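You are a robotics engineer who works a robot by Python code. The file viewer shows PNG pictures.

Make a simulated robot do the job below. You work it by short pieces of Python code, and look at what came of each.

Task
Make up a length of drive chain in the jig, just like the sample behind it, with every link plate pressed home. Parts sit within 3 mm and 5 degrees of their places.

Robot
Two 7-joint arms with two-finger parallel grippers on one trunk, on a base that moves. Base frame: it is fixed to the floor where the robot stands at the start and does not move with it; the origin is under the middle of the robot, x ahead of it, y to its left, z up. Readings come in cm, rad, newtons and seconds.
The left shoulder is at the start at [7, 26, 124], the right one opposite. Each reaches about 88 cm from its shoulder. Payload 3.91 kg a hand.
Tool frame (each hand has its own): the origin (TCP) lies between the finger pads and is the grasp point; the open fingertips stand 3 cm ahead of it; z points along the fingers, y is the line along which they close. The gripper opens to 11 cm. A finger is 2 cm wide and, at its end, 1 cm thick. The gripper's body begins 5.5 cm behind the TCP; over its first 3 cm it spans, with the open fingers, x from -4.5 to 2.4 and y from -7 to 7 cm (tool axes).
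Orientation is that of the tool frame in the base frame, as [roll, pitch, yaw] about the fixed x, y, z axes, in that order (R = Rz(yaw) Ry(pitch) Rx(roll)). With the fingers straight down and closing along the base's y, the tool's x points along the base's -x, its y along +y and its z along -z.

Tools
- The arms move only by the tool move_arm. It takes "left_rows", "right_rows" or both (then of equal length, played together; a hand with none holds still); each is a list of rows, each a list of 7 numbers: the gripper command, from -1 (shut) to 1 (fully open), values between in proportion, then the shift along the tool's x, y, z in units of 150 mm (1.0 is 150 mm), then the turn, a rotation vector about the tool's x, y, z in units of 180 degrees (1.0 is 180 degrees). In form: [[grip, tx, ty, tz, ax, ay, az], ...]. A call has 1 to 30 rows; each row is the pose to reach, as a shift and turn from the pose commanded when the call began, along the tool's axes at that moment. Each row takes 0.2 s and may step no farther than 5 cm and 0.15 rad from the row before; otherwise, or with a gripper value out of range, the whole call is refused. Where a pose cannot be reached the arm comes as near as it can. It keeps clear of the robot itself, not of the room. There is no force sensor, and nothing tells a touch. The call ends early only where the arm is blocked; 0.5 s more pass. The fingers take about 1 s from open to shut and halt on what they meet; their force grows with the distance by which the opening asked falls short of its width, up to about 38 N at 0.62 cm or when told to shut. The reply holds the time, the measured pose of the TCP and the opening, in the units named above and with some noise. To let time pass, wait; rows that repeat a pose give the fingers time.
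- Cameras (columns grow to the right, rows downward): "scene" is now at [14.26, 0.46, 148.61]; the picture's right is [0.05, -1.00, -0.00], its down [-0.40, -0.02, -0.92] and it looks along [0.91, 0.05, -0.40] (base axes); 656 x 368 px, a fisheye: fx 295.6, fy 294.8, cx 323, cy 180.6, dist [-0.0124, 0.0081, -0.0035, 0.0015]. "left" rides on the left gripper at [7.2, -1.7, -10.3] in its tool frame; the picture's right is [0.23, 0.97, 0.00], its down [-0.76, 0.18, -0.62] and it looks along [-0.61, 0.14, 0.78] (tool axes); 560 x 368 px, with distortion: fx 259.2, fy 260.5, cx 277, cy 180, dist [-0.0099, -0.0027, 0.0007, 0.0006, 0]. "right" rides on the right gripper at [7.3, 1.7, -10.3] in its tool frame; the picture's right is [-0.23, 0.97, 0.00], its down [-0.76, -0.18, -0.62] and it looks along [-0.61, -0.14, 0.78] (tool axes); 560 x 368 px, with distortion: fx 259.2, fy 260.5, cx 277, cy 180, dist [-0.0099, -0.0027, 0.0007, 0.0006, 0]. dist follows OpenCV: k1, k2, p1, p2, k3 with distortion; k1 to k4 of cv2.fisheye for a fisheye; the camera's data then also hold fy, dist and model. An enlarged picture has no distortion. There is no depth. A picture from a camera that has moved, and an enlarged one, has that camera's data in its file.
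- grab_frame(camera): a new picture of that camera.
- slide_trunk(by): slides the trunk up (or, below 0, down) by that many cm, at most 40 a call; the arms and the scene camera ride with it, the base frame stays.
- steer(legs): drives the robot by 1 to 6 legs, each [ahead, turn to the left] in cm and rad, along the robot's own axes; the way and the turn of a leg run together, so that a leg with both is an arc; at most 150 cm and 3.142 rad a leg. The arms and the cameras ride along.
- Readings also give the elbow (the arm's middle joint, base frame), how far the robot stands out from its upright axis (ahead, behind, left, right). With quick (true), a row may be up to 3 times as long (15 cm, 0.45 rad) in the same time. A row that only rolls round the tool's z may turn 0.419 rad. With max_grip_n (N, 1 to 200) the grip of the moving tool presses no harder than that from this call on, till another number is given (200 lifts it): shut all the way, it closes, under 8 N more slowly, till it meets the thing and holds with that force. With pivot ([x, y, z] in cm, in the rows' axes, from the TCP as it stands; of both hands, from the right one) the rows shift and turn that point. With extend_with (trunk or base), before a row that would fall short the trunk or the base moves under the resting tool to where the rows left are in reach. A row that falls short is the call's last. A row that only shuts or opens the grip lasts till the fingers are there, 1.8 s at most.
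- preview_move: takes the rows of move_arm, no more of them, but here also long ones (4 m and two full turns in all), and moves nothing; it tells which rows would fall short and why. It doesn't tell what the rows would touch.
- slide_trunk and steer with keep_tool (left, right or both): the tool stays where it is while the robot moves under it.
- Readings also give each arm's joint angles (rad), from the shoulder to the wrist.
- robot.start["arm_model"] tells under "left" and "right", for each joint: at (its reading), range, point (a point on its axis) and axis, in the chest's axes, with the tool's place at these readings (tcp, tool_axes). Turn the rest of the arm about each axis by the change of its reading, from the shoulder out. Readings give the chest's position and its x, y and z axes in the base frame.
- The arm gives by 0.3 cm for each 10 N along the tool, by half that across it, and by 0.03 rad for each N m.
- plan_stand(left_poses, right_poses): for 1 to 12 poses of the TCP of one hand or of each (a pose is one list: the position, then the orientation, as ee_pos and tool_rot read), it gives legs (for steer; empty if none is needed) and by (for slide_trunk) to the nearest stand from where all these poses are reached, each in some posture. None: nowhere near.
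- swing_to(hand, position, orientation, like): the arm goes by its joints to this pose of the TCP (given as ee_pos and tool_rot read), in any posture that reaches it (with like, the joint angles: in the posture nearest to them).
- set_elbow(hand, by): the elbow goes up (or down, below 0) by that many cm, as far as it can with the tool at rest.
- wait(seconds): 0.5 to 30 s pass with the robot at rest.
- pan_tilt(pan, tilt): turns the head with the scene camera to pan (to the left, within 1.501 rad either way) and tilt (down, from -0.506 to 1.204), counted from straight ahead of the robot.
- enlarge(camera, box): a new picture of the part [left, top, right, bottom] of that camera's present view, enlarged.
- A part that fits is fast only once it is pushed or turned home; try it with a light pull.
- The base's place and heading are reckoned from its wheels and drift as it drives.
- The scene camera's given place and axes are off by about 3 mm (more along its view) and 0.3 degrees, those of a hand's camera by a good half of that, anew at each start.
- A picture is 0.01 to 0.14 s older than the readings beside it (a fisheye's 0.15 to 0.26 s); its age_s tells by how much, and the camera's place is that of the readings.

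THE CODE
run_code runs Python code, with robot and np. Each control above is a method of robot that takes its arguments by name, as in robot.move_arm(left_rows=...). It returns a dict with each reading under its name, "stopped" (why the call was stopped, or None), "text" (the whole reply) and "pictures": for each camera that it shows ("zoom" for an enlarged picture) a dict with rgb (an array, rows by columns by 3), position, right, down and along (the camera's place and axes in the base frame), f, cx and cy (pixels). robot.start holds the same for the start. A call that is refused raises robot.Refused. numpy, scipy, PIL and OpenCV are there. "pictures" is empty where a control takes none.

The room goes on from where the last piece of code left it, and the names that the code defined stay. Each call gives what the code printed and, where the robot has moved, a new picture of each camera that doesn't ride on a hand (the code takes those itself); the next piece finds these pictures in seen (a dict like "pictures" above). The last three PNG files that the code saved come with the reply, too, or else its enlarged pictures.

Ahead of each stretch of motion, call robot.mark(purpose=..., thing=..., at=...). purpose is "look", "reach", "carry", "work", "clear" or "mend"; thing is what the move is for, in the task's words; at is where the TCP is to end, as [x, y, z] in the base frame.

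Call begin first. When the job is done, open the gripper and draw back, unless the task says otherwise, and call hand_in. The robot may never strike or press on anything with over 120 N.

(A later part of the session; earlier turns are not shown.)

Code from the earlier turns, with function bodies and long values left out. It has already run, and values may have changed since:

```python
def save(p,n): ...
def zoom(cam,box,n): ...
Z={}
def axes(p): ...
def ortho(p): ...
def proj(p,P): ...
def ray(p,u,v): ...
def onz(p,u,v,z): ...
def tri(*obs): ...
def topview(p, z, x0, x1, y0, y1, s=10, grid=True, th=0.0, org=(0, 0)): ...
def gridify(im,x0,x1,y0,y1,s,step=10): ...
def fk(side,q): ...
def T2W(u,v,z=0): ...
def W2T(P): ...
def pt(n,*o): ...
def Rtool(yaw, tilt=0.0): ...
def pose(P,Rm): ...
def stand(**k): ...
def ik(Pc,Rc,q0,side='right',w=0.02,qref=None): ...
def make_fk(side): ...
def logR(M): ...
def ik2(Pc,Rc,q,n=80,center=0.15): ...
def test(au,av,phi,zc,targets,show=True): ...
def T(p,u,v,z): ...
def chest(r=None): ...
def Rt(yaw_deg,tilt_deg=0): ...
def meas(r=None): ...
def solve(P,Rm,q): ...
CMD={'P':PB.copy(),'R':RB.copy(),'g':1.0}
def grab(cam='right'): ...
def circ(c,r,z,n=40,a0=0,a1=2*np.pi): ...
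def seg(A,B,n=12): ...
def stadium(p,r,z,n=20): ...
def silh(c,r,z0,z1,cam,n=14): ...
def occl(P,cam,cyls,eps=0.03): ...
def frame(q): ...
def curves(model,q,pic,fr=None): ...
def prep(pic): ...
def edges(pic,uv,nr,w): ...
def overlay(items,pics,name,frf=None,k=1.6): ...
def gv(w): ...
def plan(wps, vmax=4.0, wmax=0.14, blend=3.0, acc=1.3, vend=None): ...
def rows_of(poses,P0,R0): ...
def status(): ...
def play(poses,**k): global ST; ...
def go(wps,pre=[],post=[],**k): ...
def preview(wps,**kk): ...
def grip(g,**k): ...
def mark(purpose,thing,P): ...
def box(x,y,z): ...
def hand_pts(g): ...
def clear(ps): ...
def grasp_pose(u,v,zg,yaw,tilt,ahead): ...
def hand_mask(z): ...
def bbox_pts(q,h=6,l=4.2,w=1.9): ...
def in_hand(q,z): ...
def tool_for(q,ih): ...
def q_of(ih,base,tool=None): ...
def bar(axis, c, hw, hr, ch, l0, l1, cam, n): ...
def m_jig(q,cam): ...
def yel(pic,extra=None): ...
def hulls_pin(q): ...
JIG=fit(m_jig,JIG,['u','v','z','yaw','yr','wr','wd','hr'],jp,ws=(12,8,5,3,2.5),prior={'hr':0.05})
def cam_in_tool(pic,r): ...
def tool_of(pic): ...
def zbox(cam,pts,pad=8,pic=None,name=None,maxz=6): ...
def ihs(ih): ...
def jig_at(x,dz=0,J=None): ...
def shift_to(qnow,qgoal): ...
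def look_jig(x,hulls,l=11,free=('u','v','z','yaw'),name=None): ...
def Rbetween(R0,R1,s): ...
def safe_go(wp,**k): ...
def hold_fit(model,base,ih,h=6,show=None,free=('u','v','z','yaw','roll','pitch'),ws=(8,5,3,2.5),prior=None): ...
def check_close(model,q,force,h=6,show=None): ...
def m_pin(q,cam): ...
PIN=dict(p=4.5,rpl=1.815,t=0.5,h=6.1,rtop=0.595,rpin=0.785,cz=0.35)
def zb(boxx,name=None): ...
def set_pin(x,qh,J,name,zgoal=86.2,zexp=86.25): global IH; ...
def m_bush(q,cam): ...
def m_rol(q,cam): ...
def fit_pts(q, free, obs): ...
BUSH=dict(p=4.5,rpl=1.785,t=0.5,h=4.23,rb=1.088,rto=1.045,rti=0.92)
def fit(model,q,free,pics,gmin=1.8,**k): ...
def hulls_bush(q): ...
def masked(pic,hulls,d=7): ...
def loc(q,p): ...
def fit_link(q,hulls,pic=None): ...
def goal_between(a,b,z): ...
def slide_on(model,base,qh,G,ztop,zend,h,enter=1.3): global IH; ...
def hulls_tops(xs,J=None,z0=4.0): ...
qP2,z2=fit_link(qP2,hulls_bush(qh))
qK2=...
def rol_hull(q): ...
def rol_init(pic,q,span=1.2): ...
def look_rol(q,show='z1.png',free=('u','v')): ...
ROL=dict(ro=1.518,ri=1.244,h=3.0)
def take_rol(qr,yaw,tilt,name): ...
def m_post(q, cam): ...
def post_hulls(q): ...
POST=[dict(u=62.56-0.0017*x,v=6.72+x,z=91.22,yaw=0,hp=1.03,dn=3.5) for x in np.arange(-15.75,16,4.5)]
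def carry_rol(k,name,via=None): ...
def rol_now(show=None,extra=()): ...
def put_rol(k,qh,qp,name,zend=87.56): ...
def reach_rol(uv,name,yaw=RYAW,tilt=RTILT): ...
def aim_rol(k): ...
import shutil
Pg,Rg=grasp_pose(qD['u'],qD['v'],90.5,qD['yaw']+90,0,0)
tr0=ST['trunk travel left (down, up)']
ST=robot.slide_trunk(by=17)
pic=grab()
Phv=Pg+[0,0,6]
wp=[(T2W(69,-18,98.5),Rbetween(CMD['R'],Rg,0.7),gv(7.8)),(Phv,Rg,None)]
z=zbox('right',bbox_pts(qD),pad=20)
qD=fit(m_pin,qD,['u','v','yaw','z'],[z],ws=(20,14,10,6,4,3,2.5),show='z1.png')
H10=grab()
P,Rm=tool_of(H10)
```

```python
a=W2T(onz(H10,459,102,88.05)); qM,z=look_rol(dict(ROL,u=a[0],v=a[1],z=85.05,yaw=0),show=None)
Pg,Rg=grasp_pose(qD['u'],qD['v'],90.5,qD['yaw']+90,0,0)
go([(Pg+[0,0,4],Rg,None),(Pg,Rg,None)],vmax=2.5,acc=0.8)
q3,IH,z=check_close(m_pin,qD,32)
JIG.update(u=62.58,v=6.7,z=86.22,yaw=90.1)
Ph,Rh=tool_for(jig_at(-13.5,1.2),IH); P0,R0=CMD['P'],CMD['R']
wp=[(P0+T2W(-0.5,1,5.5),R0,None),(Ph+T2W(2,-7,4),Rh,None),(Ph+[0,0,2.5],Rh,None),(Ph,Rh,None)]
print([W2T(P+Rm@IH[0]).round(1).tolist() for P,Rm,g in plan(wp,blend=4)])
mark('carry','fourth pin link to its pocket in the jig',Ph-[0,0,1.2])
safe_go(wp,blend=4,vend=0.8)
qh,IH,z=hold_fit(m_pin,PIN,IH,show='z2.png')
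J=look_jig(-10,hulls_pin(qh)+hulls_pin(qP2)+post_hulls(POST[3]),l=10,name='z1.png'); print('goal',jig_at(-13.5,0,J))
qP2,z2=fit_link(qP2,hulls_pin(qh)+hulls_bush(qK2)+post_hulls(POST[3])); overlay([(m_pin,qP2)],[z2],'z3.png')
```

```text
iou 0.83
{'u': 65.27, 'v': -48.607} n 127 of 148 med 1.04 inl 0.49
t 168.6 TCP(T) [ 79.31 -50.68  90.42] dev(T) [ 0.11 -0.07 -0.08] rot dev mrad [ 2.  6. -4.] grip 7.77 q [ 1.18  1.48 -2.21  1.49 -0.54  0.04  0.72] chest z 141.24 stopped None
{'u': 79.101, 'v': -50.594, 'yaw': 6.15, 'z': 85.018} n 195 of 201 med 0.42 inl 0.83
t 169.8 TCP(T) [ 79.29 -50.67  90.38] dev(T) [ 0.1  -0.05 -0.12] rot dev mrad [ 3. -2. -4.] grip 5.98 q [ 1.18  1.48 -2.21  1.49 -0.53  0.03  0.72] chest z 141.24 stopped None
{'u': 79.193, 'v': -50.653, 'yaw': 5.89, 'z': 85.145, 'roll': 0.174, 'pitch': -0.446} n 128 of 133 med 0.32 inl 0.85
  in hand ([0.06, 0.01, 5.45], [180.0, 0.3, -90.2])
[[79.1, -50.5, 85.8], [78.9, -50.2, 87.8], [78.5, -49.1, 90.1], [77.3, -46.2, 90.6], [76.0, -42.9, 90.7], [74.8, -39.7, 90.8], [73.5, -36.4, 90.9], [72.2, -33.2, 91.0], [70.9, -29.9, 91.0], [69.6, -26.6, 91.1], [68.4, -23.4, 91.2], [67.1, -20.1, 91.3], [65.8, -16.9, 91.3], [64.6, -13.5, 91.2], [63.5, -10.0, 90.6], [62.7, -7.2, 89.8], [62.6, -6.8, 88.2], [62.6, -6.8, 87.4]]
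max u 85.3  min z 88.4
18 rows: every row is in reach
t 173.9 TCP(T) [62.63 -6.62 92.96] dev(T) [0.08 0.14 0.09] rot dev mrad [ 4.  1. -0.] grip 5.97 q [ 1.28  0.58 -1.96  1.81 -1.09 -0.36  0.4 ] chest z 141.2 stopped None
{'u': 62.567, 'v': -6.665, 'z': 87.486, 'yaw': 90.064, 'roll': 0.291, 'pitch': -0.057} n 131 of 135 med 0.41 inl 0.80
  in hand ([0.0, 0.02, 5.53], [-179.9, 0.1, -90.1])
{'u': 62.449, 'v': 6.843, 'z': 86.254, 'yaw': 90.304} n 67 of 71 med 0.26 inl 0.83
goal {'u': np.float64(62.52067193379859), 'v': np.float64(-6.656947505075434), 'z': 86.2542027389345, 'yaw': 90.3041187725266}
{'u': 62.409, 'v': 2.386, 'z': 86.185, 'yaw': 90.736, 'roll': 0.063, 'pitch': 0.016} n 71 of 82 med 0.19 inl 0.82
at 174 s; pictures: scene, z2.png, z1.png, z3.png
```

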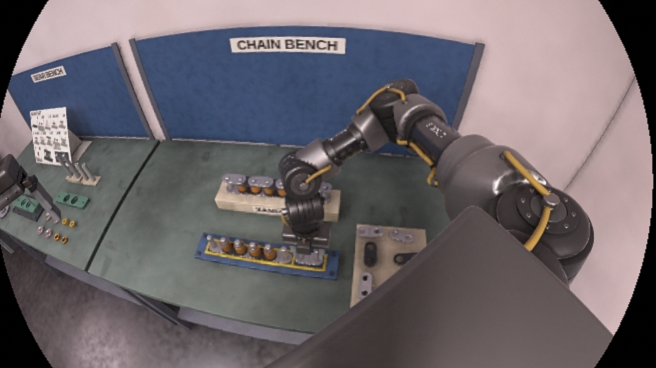

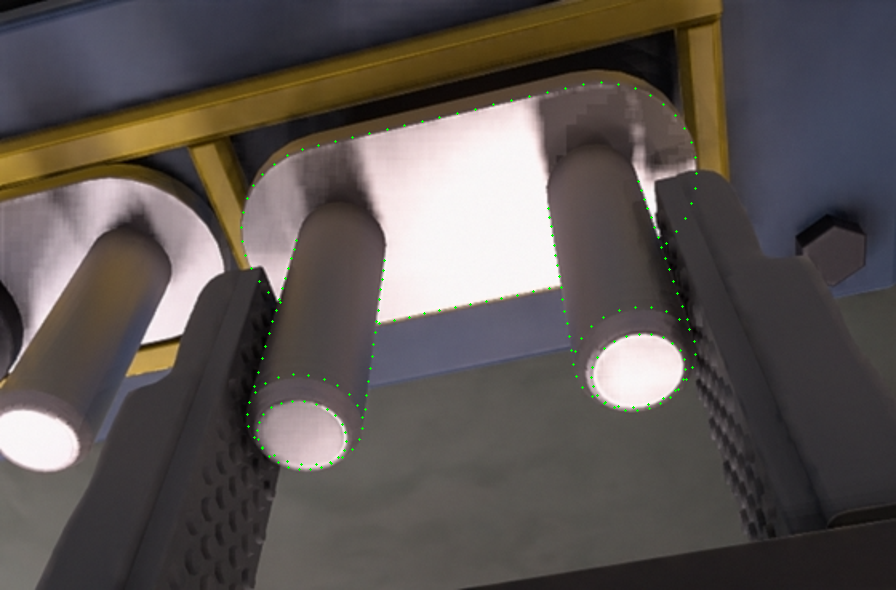

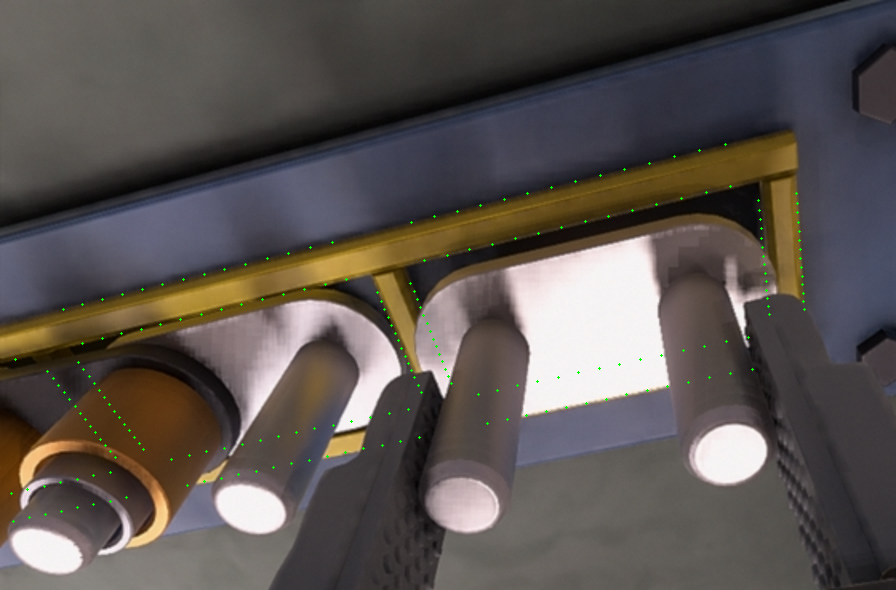

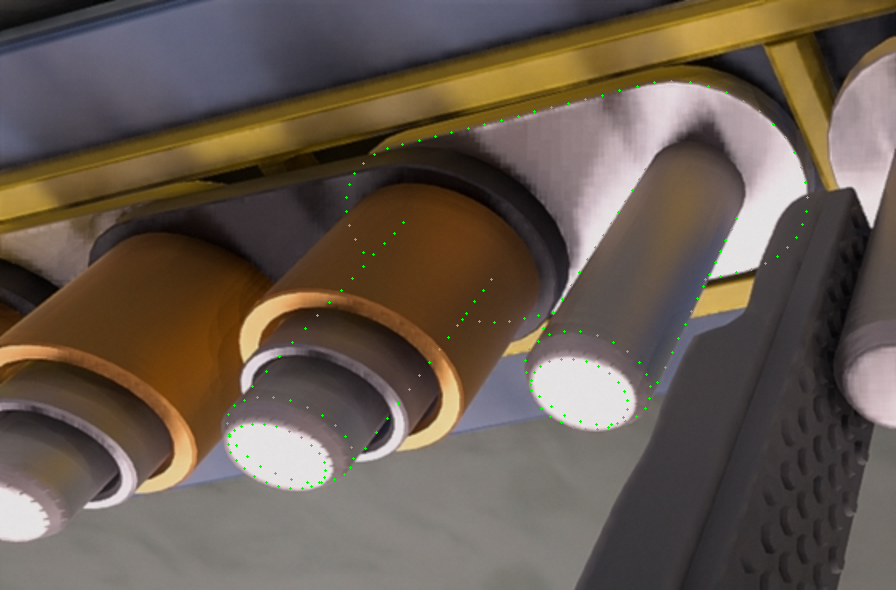

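```python
J['u']-=0.03
qP1,Z['p1_']=set_pin(-13.5,qh,J,'fourth pin link')
# last bush link from the first pictures
a=W2T(onz(Z['p2'],495,332,89.3)); b=W2T(onz(Z['p2'],561,322,89.3)); print(a,b, W2T(onz(Z['r1'],152,258,89.3)),W2T(onz(Z['r1'],106,275,89.3)))
print('roller N',W2T(onz(Z['p2'],549,420,88.05)),W2T(onz(Z['r1'],97,197,88.05)))
qb3=dict(BUSH,u=(a[0]+b[0])/2,v=(a[1]+b[1])/2,z=85.15,yaw=np.degrees(np.arctan2(*(a-b)[[1,0]]))); print(qb3)
Pg,Rg=grasp_pose(qb3['u'],qb3['v'],90.3,qb3['yaw']+90,0,0); P0,R0=CMD['P'],CMD['R']
wp=[(P0+[0,0,5.5],R0,None),(Pg+[0,0,4.5],Rg,gv(8.4))]
preview(wp+[(Pg,Rg,None)],blend=3)
```

```text
t 174.8 TCP(T) [62.6  -6.7  91.69] dev(T) [0.13 0.05 0.11] rot dev mrad [ 3.  3. -4.] grip 5.97 q [ 1.25  0.57 -1.96  1.78 -1.07 -0.37  0.37] chest z 141.2 stopped None
{'u': 62.645, 'v': -6.67, 'z': 86.323, 'yaw': 90.13, 'roll': 0.194, 'pitch': -0.017} n 131 of 135 med 0.41 inl 0.79
  in hand ([0.02, 0.01, 5.5], [-179.9, 0.1, -90.2])
t 175.8 TCP(T) [62.5  -6.68 91.64] dev(T) [0.03 0.07 0.06] rot dev mrad [-3. -1. -4.] grip 7.56 q [ 1.25  0.56 -1.96  1.77 -1.07 -0.37  0.37] chest z 141.2 stopped None
{'u': 62.635, 'v': -6.602, 'z': 86.193, 'yaw': 89.976, 'roll': 0.203, 'pitch': -0.219} n 195 of 197 med 0.35 inl 0.83
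[ 55.01 -45.52  89.3 ] [ 54.86 -50.01  89.3 ] [ 55.53 -46.22  89.3 ] [ 55.52 -50.76  89.3 ]
roller N [ 48.48 -46.72  88.05] [ 48.92 -47.31  88.05]
{'p': 4.5, 'rpl': 1.785, 't': 0.5, 'h': 4.23, 'rb': 1.088, 'rto': 1.045, 'rti': 0.92, 'u': np.float64(54.93112686481149), 'v': np.float64(-47.76210152151512), 'z': 85.15, 'yaw': np.float64(88.0775205230793)}
16 rows: every row is in reach
at 176 s; pictures: scene, z1.png
```

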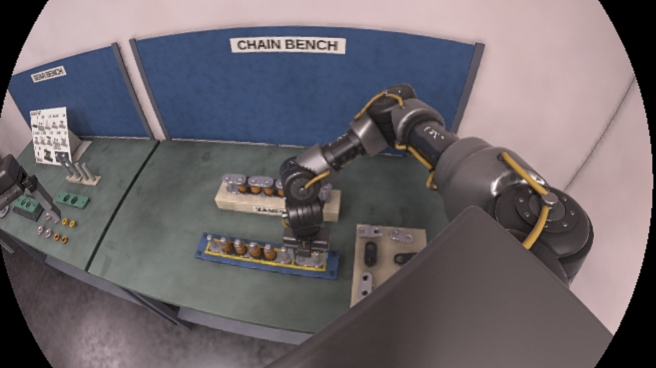

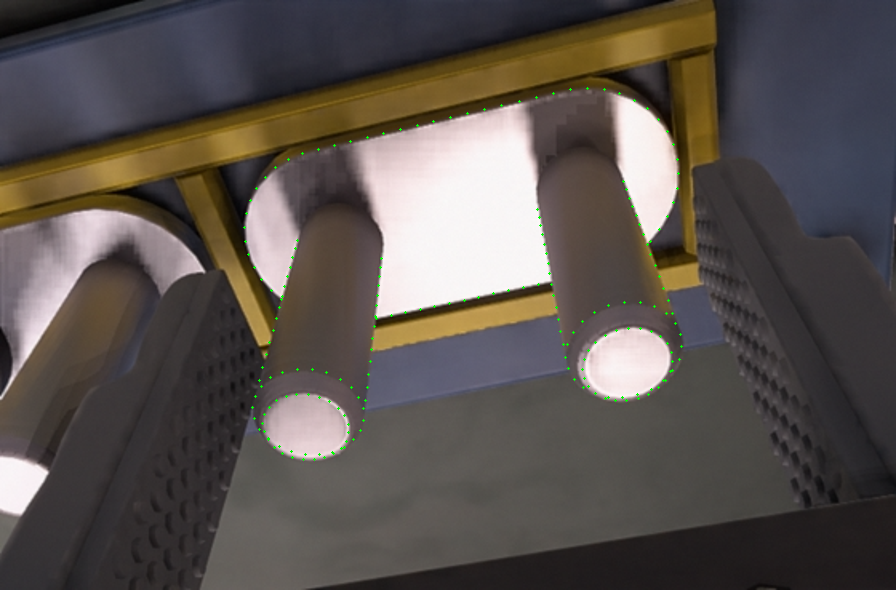

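```python
qb3.update(u=55.3,v=-48.1,yaw=89)
Pg,Rg=grasp_pose(qb3['u'],qb3['v'],90.3,qb3['yaw']+90,0,0)
mark('reach','third bush link',Pg)
safe_go([(P0+[0,0,6.3],R0,None),(Pg+[0,0,4.5],Rg,gv(8.4))],blend=3)
H11=grab(); save(H11,'z2.png')
z=zbox('right',bbox_pts(qb3,h=4.3),pad=20); Z['hb3']=z
qb3=fit(m_bush,qb3,['u','v','yaw','z'],[z],ws=(20,14,10,6,4,3,2.5),show='z1.png')
```

```text
max u 72.8  min z 89.4
15 rows: every row is in reach
t 179.7 TCP(T) [ 55.38 -48.07  94.79] dev(T) [ 0.08  0.03 -0.01] rot dev mrad [ 1. -1. -1.] grip 8.37 q [ 0.8   1.66 -2.21  2.27 -0.2  -0.62 -0.72] chest z 141.19 stopped None
{'u': 55.143, 'v': -48.43, 'yaw': 88.307, 'z': 85.101} n 207 of 210 med 0.39 inl 0.86
at 180 s; pictures: scene, z2.png, z1.png
```

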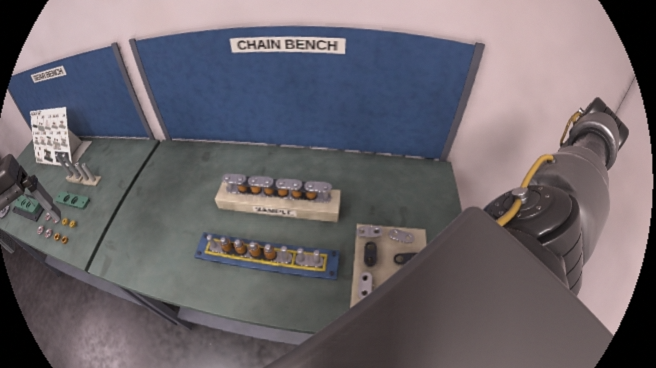

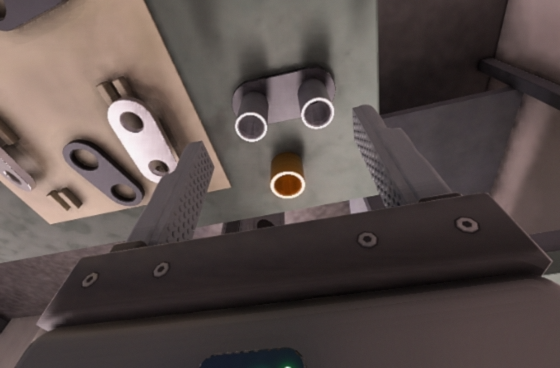

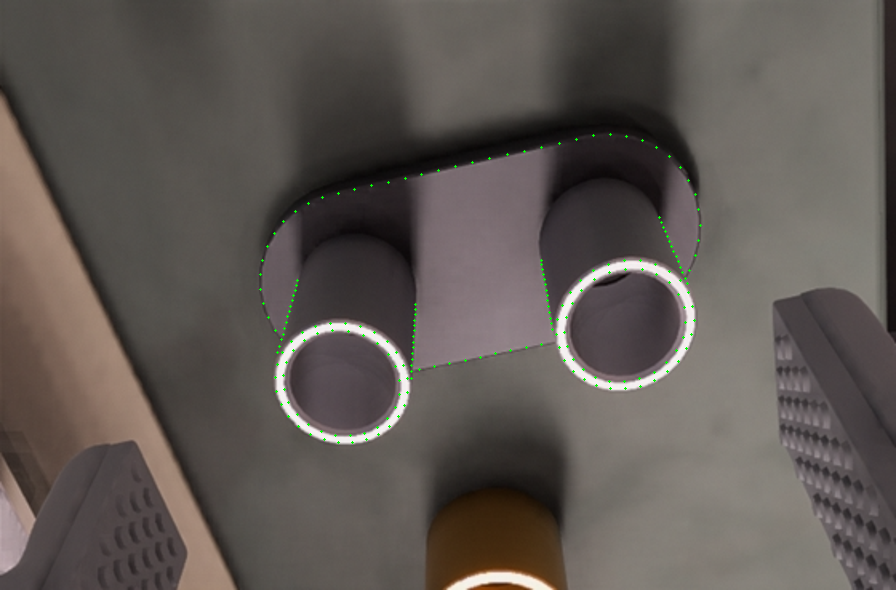

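```python
a=W2T(onz(H11,288,183,88.05)); qN,z=look_rol(dict(ROL,u=a[0],v=a[1],z=85.05,yaw=0),show=None)
Z['pl_a']=zb([40,70,200,215],'z3.png')
Pg,Rg=grasp_pose(qb3['u'],qb3['v'],90.1,qb3['yaw']+90,0,0)
go([(Pg+[0,0,3],Rg,None),(Pg,Rg,None)],vmax=2.0,acc=0.8)
q3,IH,z=check_close(m_bush,qb3,25,h=4.3)
Ph,Rh=tool_for(jig_at(-9,7.1),IH); P0,R0=CMD['P'],CMD['R']
wp=[(P0+T2W(0,0,4.5),R0,None),(Ph+T2W(-1,-10,1.2),Rh,None),(Ph+T2W(0,-2.5,1.0),Rh,None),(Ph,Rh,None)]
print([W2T(P+Rm@IH[0]).round(1).tolist() for P,Rm,g in plan(wp,blend=3)])
mark('carry','third bush link onto the pins',Ph-[0,0,6.4])
safe_go(wp,blend=3,vend=0.8)
qh,IH,z=hold_fit(m_bush,BUSH,IH,h=4.3,show='z2.png')
qP2,z2=fit_link(qP2,hulls_bush(qh)+hulls_bush(qK2)+post_hulls(POST[3])[:1]); qP1,z1=fit_link(qP1,hulls_bush(qh))
overlay([(m_pin,qP2),(m_pin,qP1)],[z2,z1],'z1.png',k=1.3)
a=loc(qP2,(-2.25,0,6)); b=loc(qP1,(2.25,0,6)); print('pin tops',a,b,np.linalg.norm(a-b)); G=goal_between(a,b,0); print(G)
print('bush feet',loc(qh,(2.25,0,0)),loc(qh,(-2.25,0,0)))
```

```text
iou 0.78
{'u': 48.587, 'v': -47.263} n 147 of 148 med 0.80 inl 0.62
t 181.0 TCP(T) [ 55.25 -48.34  90.15] dev(T) [0.11 0.09 0.05] rot dev mrad [-1.  1.  2.] grip 8.37 q [ 0.72  1.51 -2.27  2.14 -0.02 -0.61 -0.72] chest z 141.19 stopped None
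{'u': 55.172, 'v': -48.276, 'yaw': 88.16, 'z': 85.141} n 207 of 208 med 0.32 inl 0.90
t 182.2 TCP(T) [ 55.3 -48.4  90.1] dev(T) [0.16 0.03 0.  ] rot dev mrad [-1.  3.  2.] grip 6.56 q [ 0.72  1.51 -2.27  2.13 -0.02 -0.61 -0.72] chest z 141.19 stopped None
{'u': 55.295, 'v': -48.289, 'yaw': 88.321, 'z': 85.112, 'roll': -0.361, 'pitch': 0.103} n 147 of 147 med 0.30 inl 0.89
  in hand ([0.08, 0.03, 5.0], [179.7, -0.1, -90.0])
[[55.2, -48.5, 85.9], [55.2, -48.4, 88.0], [55.5, -46.7, 89.8], [56.2, -42.9, 90.4], [56.9, -39.1, 90.9], [57.6, -35.2, 91.4], [58.2, -31.4, 91.9], [58.9, -27.6, 92.4], [59.6, -23.7, 93.0], [60.3, -19.9, 93.5], [60.9, -16.1, 94.0], [61.6, -12.2, 94.4], [62.1, -8.4, 94.4], [62.5, -5.1, 94.3], [62.6, -3.1, 93.6], [62.6, -2.3, 93.3]]
max u 72.9  min z 87.9
17 rows: every row is in reach
t 186.7 TCP(T) [62.62 -2.16 98.24] dev(T) [ 0.07  0.12 -0.08] rot dev mrad [ 3. -2. -3.] grip 6.56 q [ 1.35  0.52 -1.84  1.81 -1.24 -0.27  0.48] chest z 141.21 stopped None
{'u': 62.688, 'v': -2.15, 'z': 93.401, 'yaw': 89.595, 'roll': -0.169, 'pitch': -0.323} n 145 of 147 med 0.30 inl 0.93
  in hand ([0.03, 0.01, 5.04], [179.7, 0.1, -89.8])
{'u': 62.528, 'v': 2.407, 'z': 86.143, 'yaw': 90.508, 'roll': -0.009, 'pitch': -0.011} n 31 of 31 med 0.09 inl 0.95
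{'u': 62.648, 'v': -6.672, 'z': 86.197, 'yaw': 90.431, 'roll': -0.076, 'pitch': -0.143} n 129 of 132 med 0.34 inl 0.83
pin tops [62.55  0.16 92.14] [62.62 -4.44 92.2 ] 4.594519496300325
{'u': np.float64(62.58480492301791), 'v': np.float64(-2.1406165309843104), 'z': 0, 'yaw': np.float64(90.94900592459102)}
bush feet [62.7   0.1  93.41] [62.67 -4.4  93.39]
at 187 s; pictures: scene, z3.png, z2.png, z1.png
```

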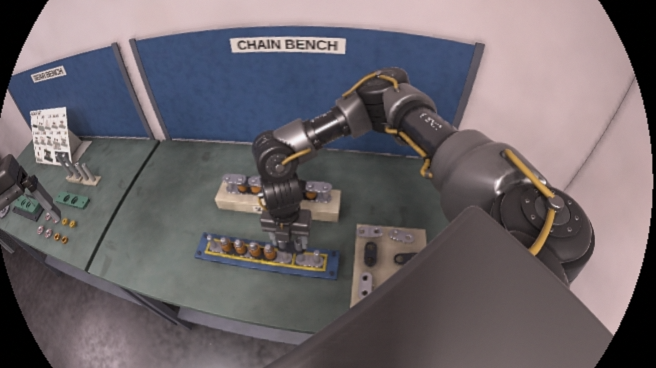

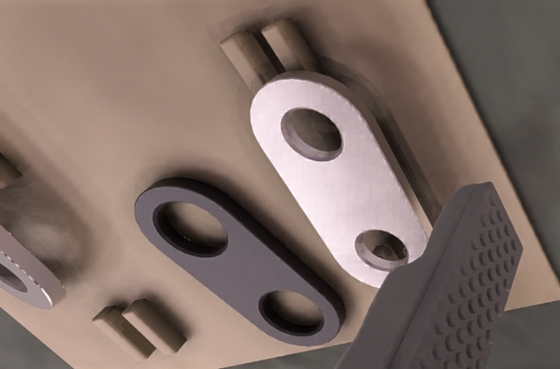

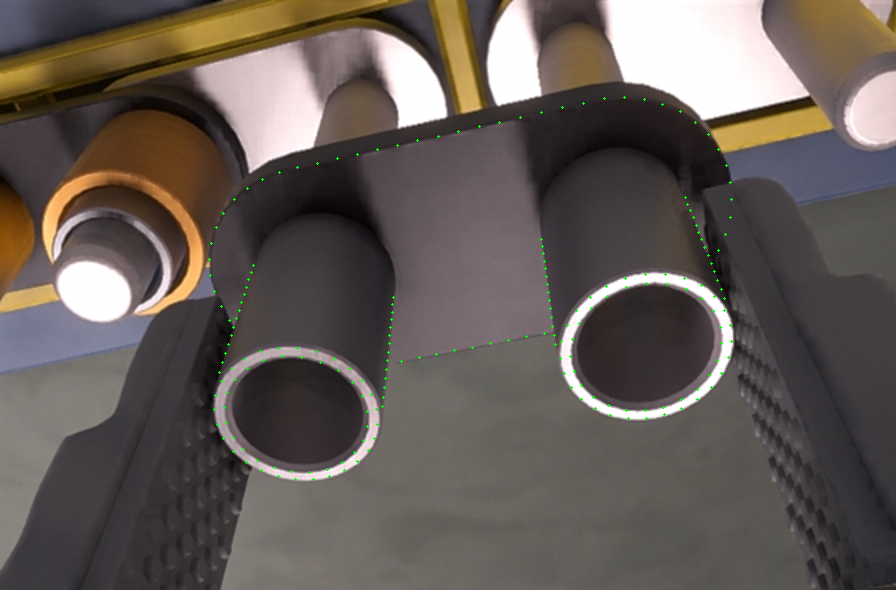

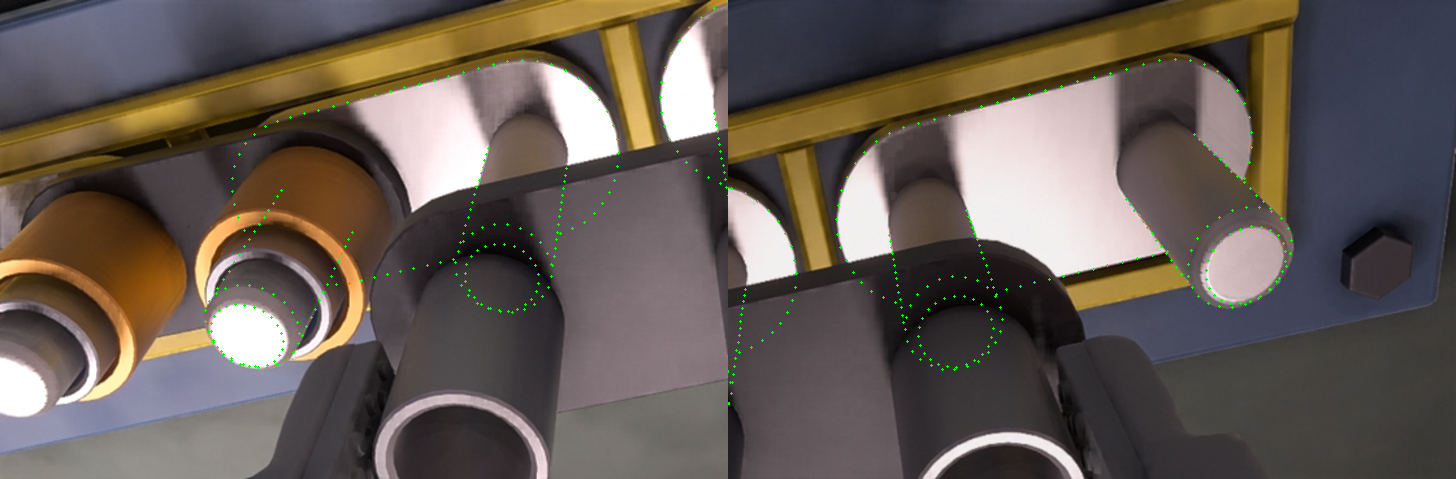

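```python
G['yaw']=90.7
qh=slide_on(m_bush,BUSH,dict(qh,roll=0,pitch=0),G,92.2,86.9,4.3)
if abs(qh['z']-86.98)<0.2:
    mark('clear','third bush link',CMD['P']+[0,0,8])
    grip(gv(7.4))
    z=zbox('right',bbox_pts(qh,h=5.5),pad=30); Z['b3set']=z
    qK3=fit(m_bush,qh,['u','v','z','yaw','roll','pitch'],[masked(z,hulls_tops([loc(qh,(s*2.25,0,0)) for s in(1,-1)],z0=4.9))],ws=(8,5,3,2.5),show='z1.png')
    Z['sc6']=zbox('scene',bbox_pts(jig_at(0),l=19),pad=3,name='z3.png')
```

```text
t 188.1 TCP(T) [62.55 -2.26 95.88] dev(T) [0.11 0.01 0.06] rot dev mrad [ 1. -3. -6.] grip 6.56 q [ 1.3   0.5  -1.85  1.76 -1.2  -0.3   0.41] chest z 141.21 stopped None
{'u': 62.54, 'v': -2.117, 'z': 90.88, 'yaw': 90.678, 'roll': 0.008, 'pitch': -0.195} n 144 of 147 med 0.25 inl 0.97
  in hand ([0.03, 0.02, 5.04], [179.8, 0.1, -89.9])
t 189.5 TCP(T) [62.6 -2.3 92. ] dev(T) [ 0.15 -0.03  0.18] rot dev mrad [-1. -5. -5.] grip 6.56 q [ 1.23  0.48 -1.87  1.66 -1.13 -0.34  0.33] chest z 141.22 stopped None
{'u': 62.554, 'v': -2.163, 'z': 86.931, 'yaw': 90.566, 'roll': 0.028, 'pitch': -0.277} n 124 of 147 med 0.19 inl 0.92
  in hand ([0.02, 0.01, 5.03], [180.0, 0.2, -89.8])
t 190.2 TCP(T) [62.46 -2.27 91.9 ] dev(T) [0.01 0.01 0.08] rot dev mrad [-1. -5. -5.] grip 7.39 q [ 1.23  0.48 -1.87  1.66 -1.13 -0.34  0.33] chest z 141.21 stopped None
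{'u': 62.635, 'v': -2.299, 'z': 87.055, 'yaw': 90.592, 'roll': -0.166, 'pitch': -0.188} n 132 of 136 med 0.18 inl 0.88
at 190 s; pictures: scene, z1.png, z3.png
```

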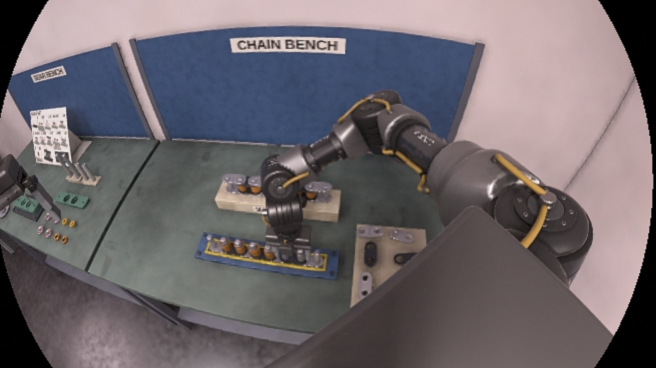

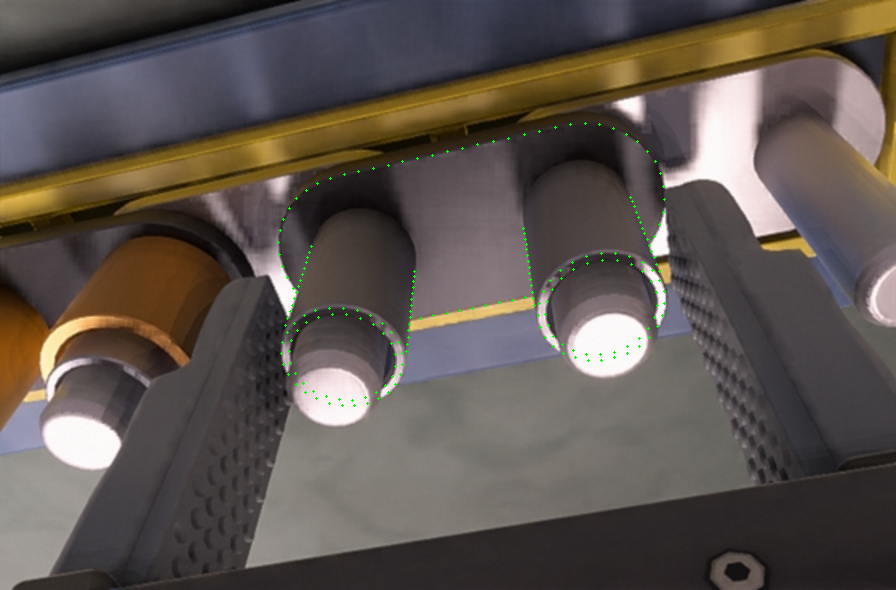

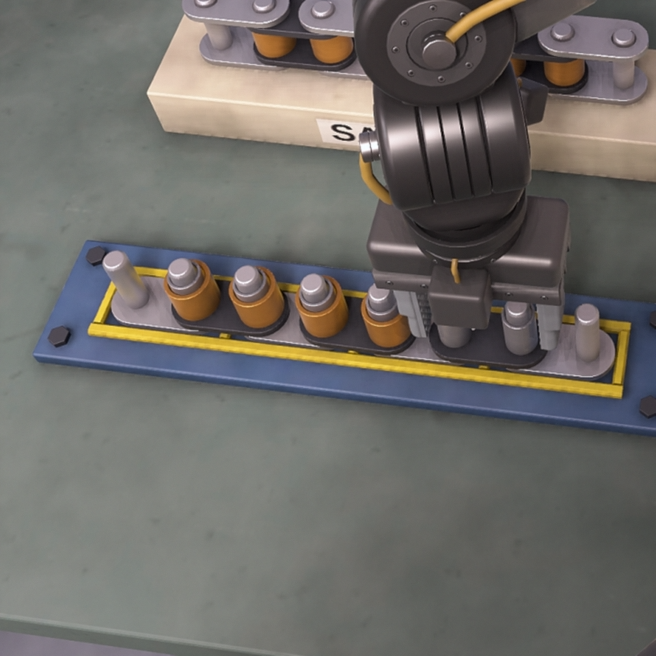

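```python
def reach_rol2(q,name,yaw):
    qr=dict(ROL,u=q['u'],v=q['v'],z=85.05,yaw=0)
    Pg,Rg=grasp_pose(qr['u'],qr['v'],87.1,yaw,0,1.7); P0,R0=CMD['P'],CMD['R']
    Phv=Pg+[0,0,4.5]
    wp=[(P0+[0,0,6.3],R0,None),(np.r_[(Phv+T2W(0,8,0))[:2],95.5],Rbetween(R0,Rg,0.9),gv(5.2)),(Phv,Rg,None)]
    r=preview(wp+[(Pg,Rg,None)],blend=3)
    if 'short' in r['text']: raise RuntimeError('short')
    mark('reach',name,Pg); safe_go(wp,blend=3)
    qr,z=look_rol(qr,show='z3.png')
    if qr['_in']<0.5: raise RuntimeError('poor fit')
    return qr
def take_rol(qr,yaw,tilt,name):
    Pg,Rg=grasp_pose(qr['u'],qr['v'],87.1,yaw,tilt,1.7)
    go([(Pg-2.5*Rg[:,2],Rg,None),(Pg,Rg,None)],vmax=2.0,acc=0.8)
    z=zbox('right',bbox_pts(qr,h=3,l=1.5,w=1.5),pad=14); q=fit(m_rol,rol_init(z,qr,0.6),['u','v'],[z],ws=(10,6,4,3))
    if q['_in']<0.5 or np.hypot(q['u']-qr['u'],q['v']-qr['v'])>0.45:
        overlay([(m_rol,q)],[z],'z1.png'); save(grab(),'z2.png'); raise RuntimeError('roller not where expected')
    grip(-1,max_grip_n=14)
    z=zbox('right',bbox_pts(qr,h=3,l=1.5,w=1.5),pad=14); q['yaw']=yaw; ih=in_hand(q,z); ih[0][1]=0
    q=fit(m_rol,rol_init(z,q_of(ih,ROL,z['tool']),0.3),['u','v'],[z],ws=(10,6,4,3))
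    ih=in_hand(q,z); print('  in hand',ihs(ih)); 
    if not 2.7<ST['right_grip_width']<3.15: raise RuntimeError('odd width')
    return ih
near=lambda P0,R0,Ph,Rh:[(P0+T2W(0,0,4.5),R0,None),(Ph+T2W(0,-11,1.2),Rh,None),(Ph+T2W(0,-2.5,1.0),Rh,None),(Ph,Rh,None)]
qr=reach_rol2(qM,'fifth roller',100)
IH=take_rol(qr,100,0,'fifth roller')
POST[2].update(u=62.62,v=0.02); POST[1].update(u=62.66,v=-4.48)
carry_rol(2,'fifth roller',near)
q2,qp=aim_rol(2)
```

```text
18 rows: every row is in reach
max u 73.1  min z 89.6
17 rows: every row is in reach
t 194.2 TCP(T) [ 65.39 -48.6   93.47] dev(T) [0.12 0.01 0.17] rot dev mrad [ 2. -1. -3.] grip 5.29 q [ 0.88  1.65 -2.02  2.02 -0.46 -0.35  0.73] chest z 141.01 stopped None
  iou 0.86
{'u': 65.218, 'v': -48.614} n 139 of 148 med 0.58 inl 0.74
t 195.6 TCP(T) [ 65.26 -48.62  88.84] dev(T) [ 0.04 -0.    0.04] rot dev mrad [ 2. -1. -1.] grip 5.29 q [ 0.8   1.53 -2.08  1.9  -0.31 -0.35  0.73] chest z 141.01 stopped None
  iou 0.92
{'u': 65.207, 'v': -48.569} n 137 of 148 med 1.03 inl 0.49
Traceback (most recent call last):
  File "code75", line 27, in <module>
    IH=take_rol(qr,100,0,'fifth roller')
  File "code75", line 18, in take_rol
    overlay([(m_rol,q)],[z],'z1.png'); save(grab(),'z2.png'); raise RuntimeError('roller not where expected')
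                                                              ^^^^^^^^^^^^^^^^^^^^^^^^^^^^^^^^^^^^^^^^^^^^^^^
RuntimeError: roller not where expected
at 196 s; pictures: scene, z3.png, z1.png, z2.png
```

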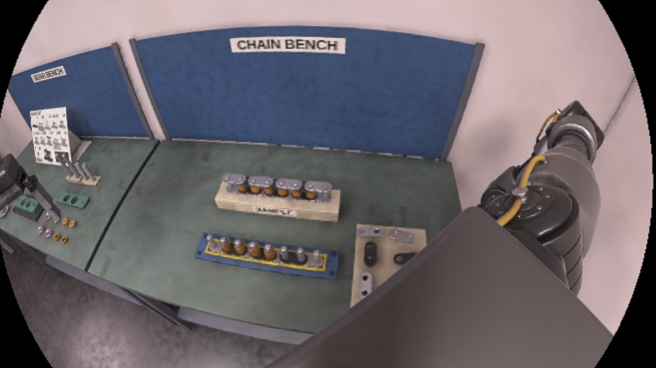

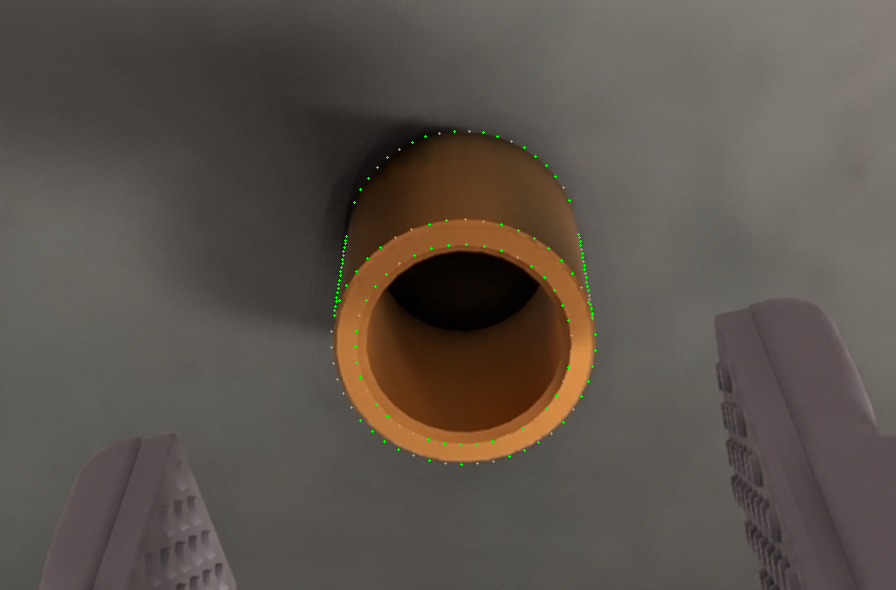

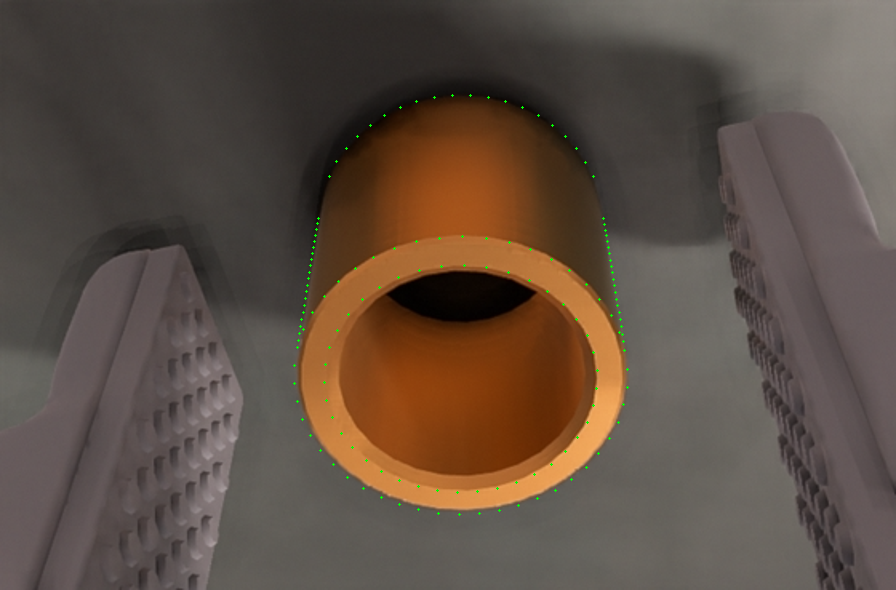

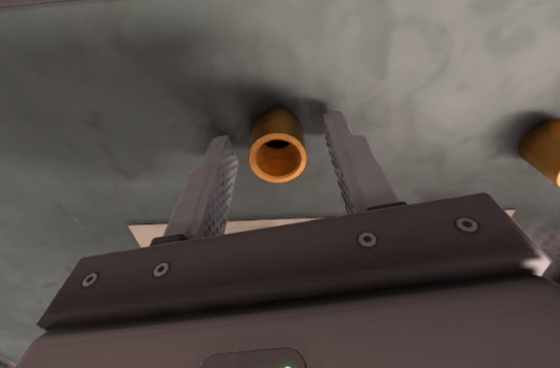

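```python
def m_rol(q,cam):
    d=np.arctan2(cam[1],cam[0]); 
    return [circ((0,0),q['rt'],q['h'],48),circ((0,0),q['ri'],q['h'],40),circ((0,0),q['ro'],0.05,20,d-1.2,d+1.2)]+silh((0,0),q['ro'],0.3,q['h']-0.2,cam,20),[((0,0),q['rt'],0,q['h'])]
z=zbox('right',bbox_pts(qr,h=3,l=1.5,w=1.5),pad=14)
q=fit(m_rol,dict(qr,rt=1.48,ro=1.5,ri=1.23),['u','v','rt','ro','ri','h'],[z],ws=(6,4,3,2.5))
ROL=dict(ro=q['ro'],rt=q['rt'],ri=q['ri'],h=q['h'])
def close_rol(q,yaw):
    grip(-1,max_grip_n=14)
    z=zbox('right',bbox_pts(q,h=3,l=1.5,w=1.5),pad=14); q=dict(q,yaw=yaw); ih=in_hand(q,z); ih[0][1]=0
    q=fit(m_rol,rol_init(z,q_of(ih,ROL,z['tool']),0.3),['u','v'],[z],ws=(10,6,4,3))
    ih=in_hand(q,z); print('  in hand',ihs(ih)); return ih
IH=close_rol(q,100)
POST[2].update(u=62.62,v=0.02); POST[1].update(u=62.66,v=-4.48)
carry_rol(2,'fifth roller',near)
q2,qp=aim_rol(2)
```

```text
{'u': 65.21, 'v': -48.587, 'rt': 1.497, 'ro': 1.496, 'ri': 1.232, 'h': 2.98} n 141 of 148 med 0.38 inl 0.85
t 198.0 TCP(T) [ 65.29 -48.65  88.82] dev(T) [ 0.07 -0.04  0.02] rot dev mrad [ 1.  1. -3.] grip 2.95 q [ 0.8   1.53 -2.08  1.9  -0.31 -0.34  0.73] chest z 141.0 stopped None
  iou 0.95
{'u': 65.205, 'v': -48.599} n 80 of 82 med 0.38 inl 0.89
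  in hand ([0.0, 0.04, 3.71], [-179.9, 0.0, 179.9])
bottom path [[65.2, -48.6, 85.9], [65.1, -47.2, 89.7], [64.6, -39.7, 90.8], [64.1, -32.1, 91.7], [63.5, -24.6, 92.7], [63.0, -17.1, 93.7], [62.6, -9.5, 94.4], [62.6, -2.6, 94.2], [62.6, 0.0, 93.3]]
max u 71.5  min z 86.6
18 rows: every row is in reach
t 202.0 TCP(T) [62.69  0.05 97.08] dev(T) [0.04 0.03 0.07] rot dev mrad [-4.  2. -0.] grip 2.95 q [ 1.36  0.45 -1.88  1.71 -1.2  -0.24  2.02] chest z 140.84 stopped None
{'u': 62.641, 'v': 0.211} n 81 of 81 med 0.41 inl 0.86
pred 62.642 0.212 93.481
{'u': 62.599, 'v': 0.249} n 58 of 63 med 0.37 inl 0.92
at 202 s; pictures: scene, z1.png
```

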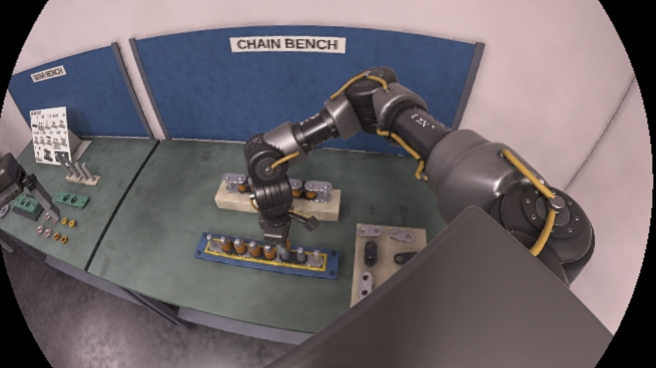

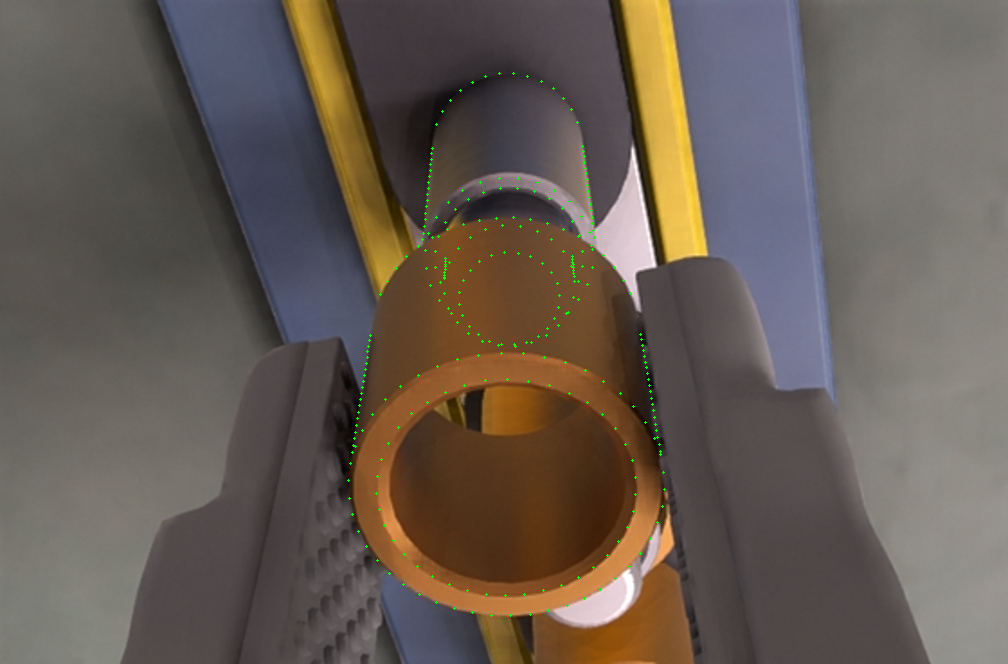

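```python
qR2=put_rol(2,q2,dict(qp,v=qp['v']-0.04),'fifth roller'); shutil.copy('z1.png','z2.png')
qr=reach_rol2(qN,'sixth roller',115)
IH=take_rol(qr,115,0,'sixth roller')
carry_rol(1,'sixth roller',near)
q2,qp=aim_rol(1)
```

```text
t 203.4 TCP(T) [62.68  0.04 93.85] dev(T) [0.07 0.02 0.  ] rot dev mrad [-2.  2. -0.] grip 2.95 q [ 1.3   0.43 -1.9   1.64 -1.15 -0.27  1.96] chest z 140.84 stopped None
{'u': 62.679, 'v': 0.056, 'z': 90.416} n 80 of 81 med 0.35 inl 0.86
  slip along z 0.03
t 204.5 TCP(T) [62.68 -0.09 91.21] dev(T) [ 0.07 -0.11  0.12] rot dev mrad [-2.  1.  1.] grip 2.95 q [ 1.25  0.42 -1.91  1.57 -1.1  -0.29  1.9 ] chest z 140.85 stopped None
{'u': 62.801, 'v': 0.026, 'z': 87.692} n 62 of 82 med 0.42 inl 0.80
  slip along z -0.01
t 205.3 TCP(T) [62.72  0.05 91.16] dev(T) [0.11 0.03 0.07] rot dev mrad [-2.  1.  1.] grip 4.57 q [ 1.25  0.42 -1.91  1.57 -1.1  -0.29  1.9 ] chest z 140.84 stopped None
{'u': 62.702, 'v': 0.048, 'z': 87.742} n 129 of 148 med 0.34 inl 0.76
18 rows: every row is in reach
max u 68.6  min z 88.9
17 rows: every row is in reach
t 209.4 TCP(T) [ 48.57 -47.24  93.4 ] dev(T) [-0.02  0.03  0.1 ] rot dev mrad [-0. -1. -1.] grip 5.45 q [ 0.15  1.5  -1.9   2.33  0.26 -0.81  0.17] chest z 140.97 stopped None
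  iou 0.86
{'u': 48.753, 'v': -47.099} n 145 of 148 med 0.62 inl 0.73
t 211.0 TCP(T) [ 48.64 -47.18  88.78] dev(T) [-0.11 -0.08 -0.02] rot dev mrad [ 2.  2. -1.] grip 5.44 q [ 0.15  1.4  -1.89  2.19  0.22 -0.78  0.24] chest z 140.97 stopped None
  iou 0.93
{'u': 48.748, 'v': -47.003} n 148 of 148 med 0.76 inl 0.60
t 213.6 TCP(T) [ 48.8  -47.2   88.99] dev(T) [ 0.05 -0.1   0.19] rot dev mrad [ 2.  2. -1.] grip 2.97 q [ 0.16  1.4  -1.88  2.19  0.21 -0.78  0.24] chest z 140.97 stopped None
  iou 0.94
{'u': 48.758, 'v': -47.066} n 82 of 83 med 0.74 inl 0.73
  in hand ([0.0, 0.02, 3.82], [179.9, -0.2, 179.9])
bottom path [[48.7, -47.1, 85.8], [49.4, -45.7, 89.7], [52.4, -38.7, 90.8], [55.5, -31.7, 91.9], [58.6, -24.8, 93.0], [61.6, -17.8, 94.1], [62.7, -10.3, 94.4], [62.7, -5.2, 93.6]]
max u 68.7  min z 86.6
17 rows: every row is in reach
t 217.6 TCP(T) [62.78 -4.46 97.29] dev(T) [0.09 0.03 0.17] rot dev mrad [-1. -0.  2.] grip 2.97 q [ 1.35  0.56 -1.89  1.86 -1.2  -0.3   2.04] chest z 140.93 stopped None
{'u': 62.812, 'v': -4.466} n 81 of 82 med 0.61 inl 0.86
pred 62.817 -4.48 93.487
{'u': 62.788, 'v': -4.356} n 58 of 60 med 0.34 inl 0.93
at 218 s; pictures: scene, z2.png, z3.png, z1.png
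```

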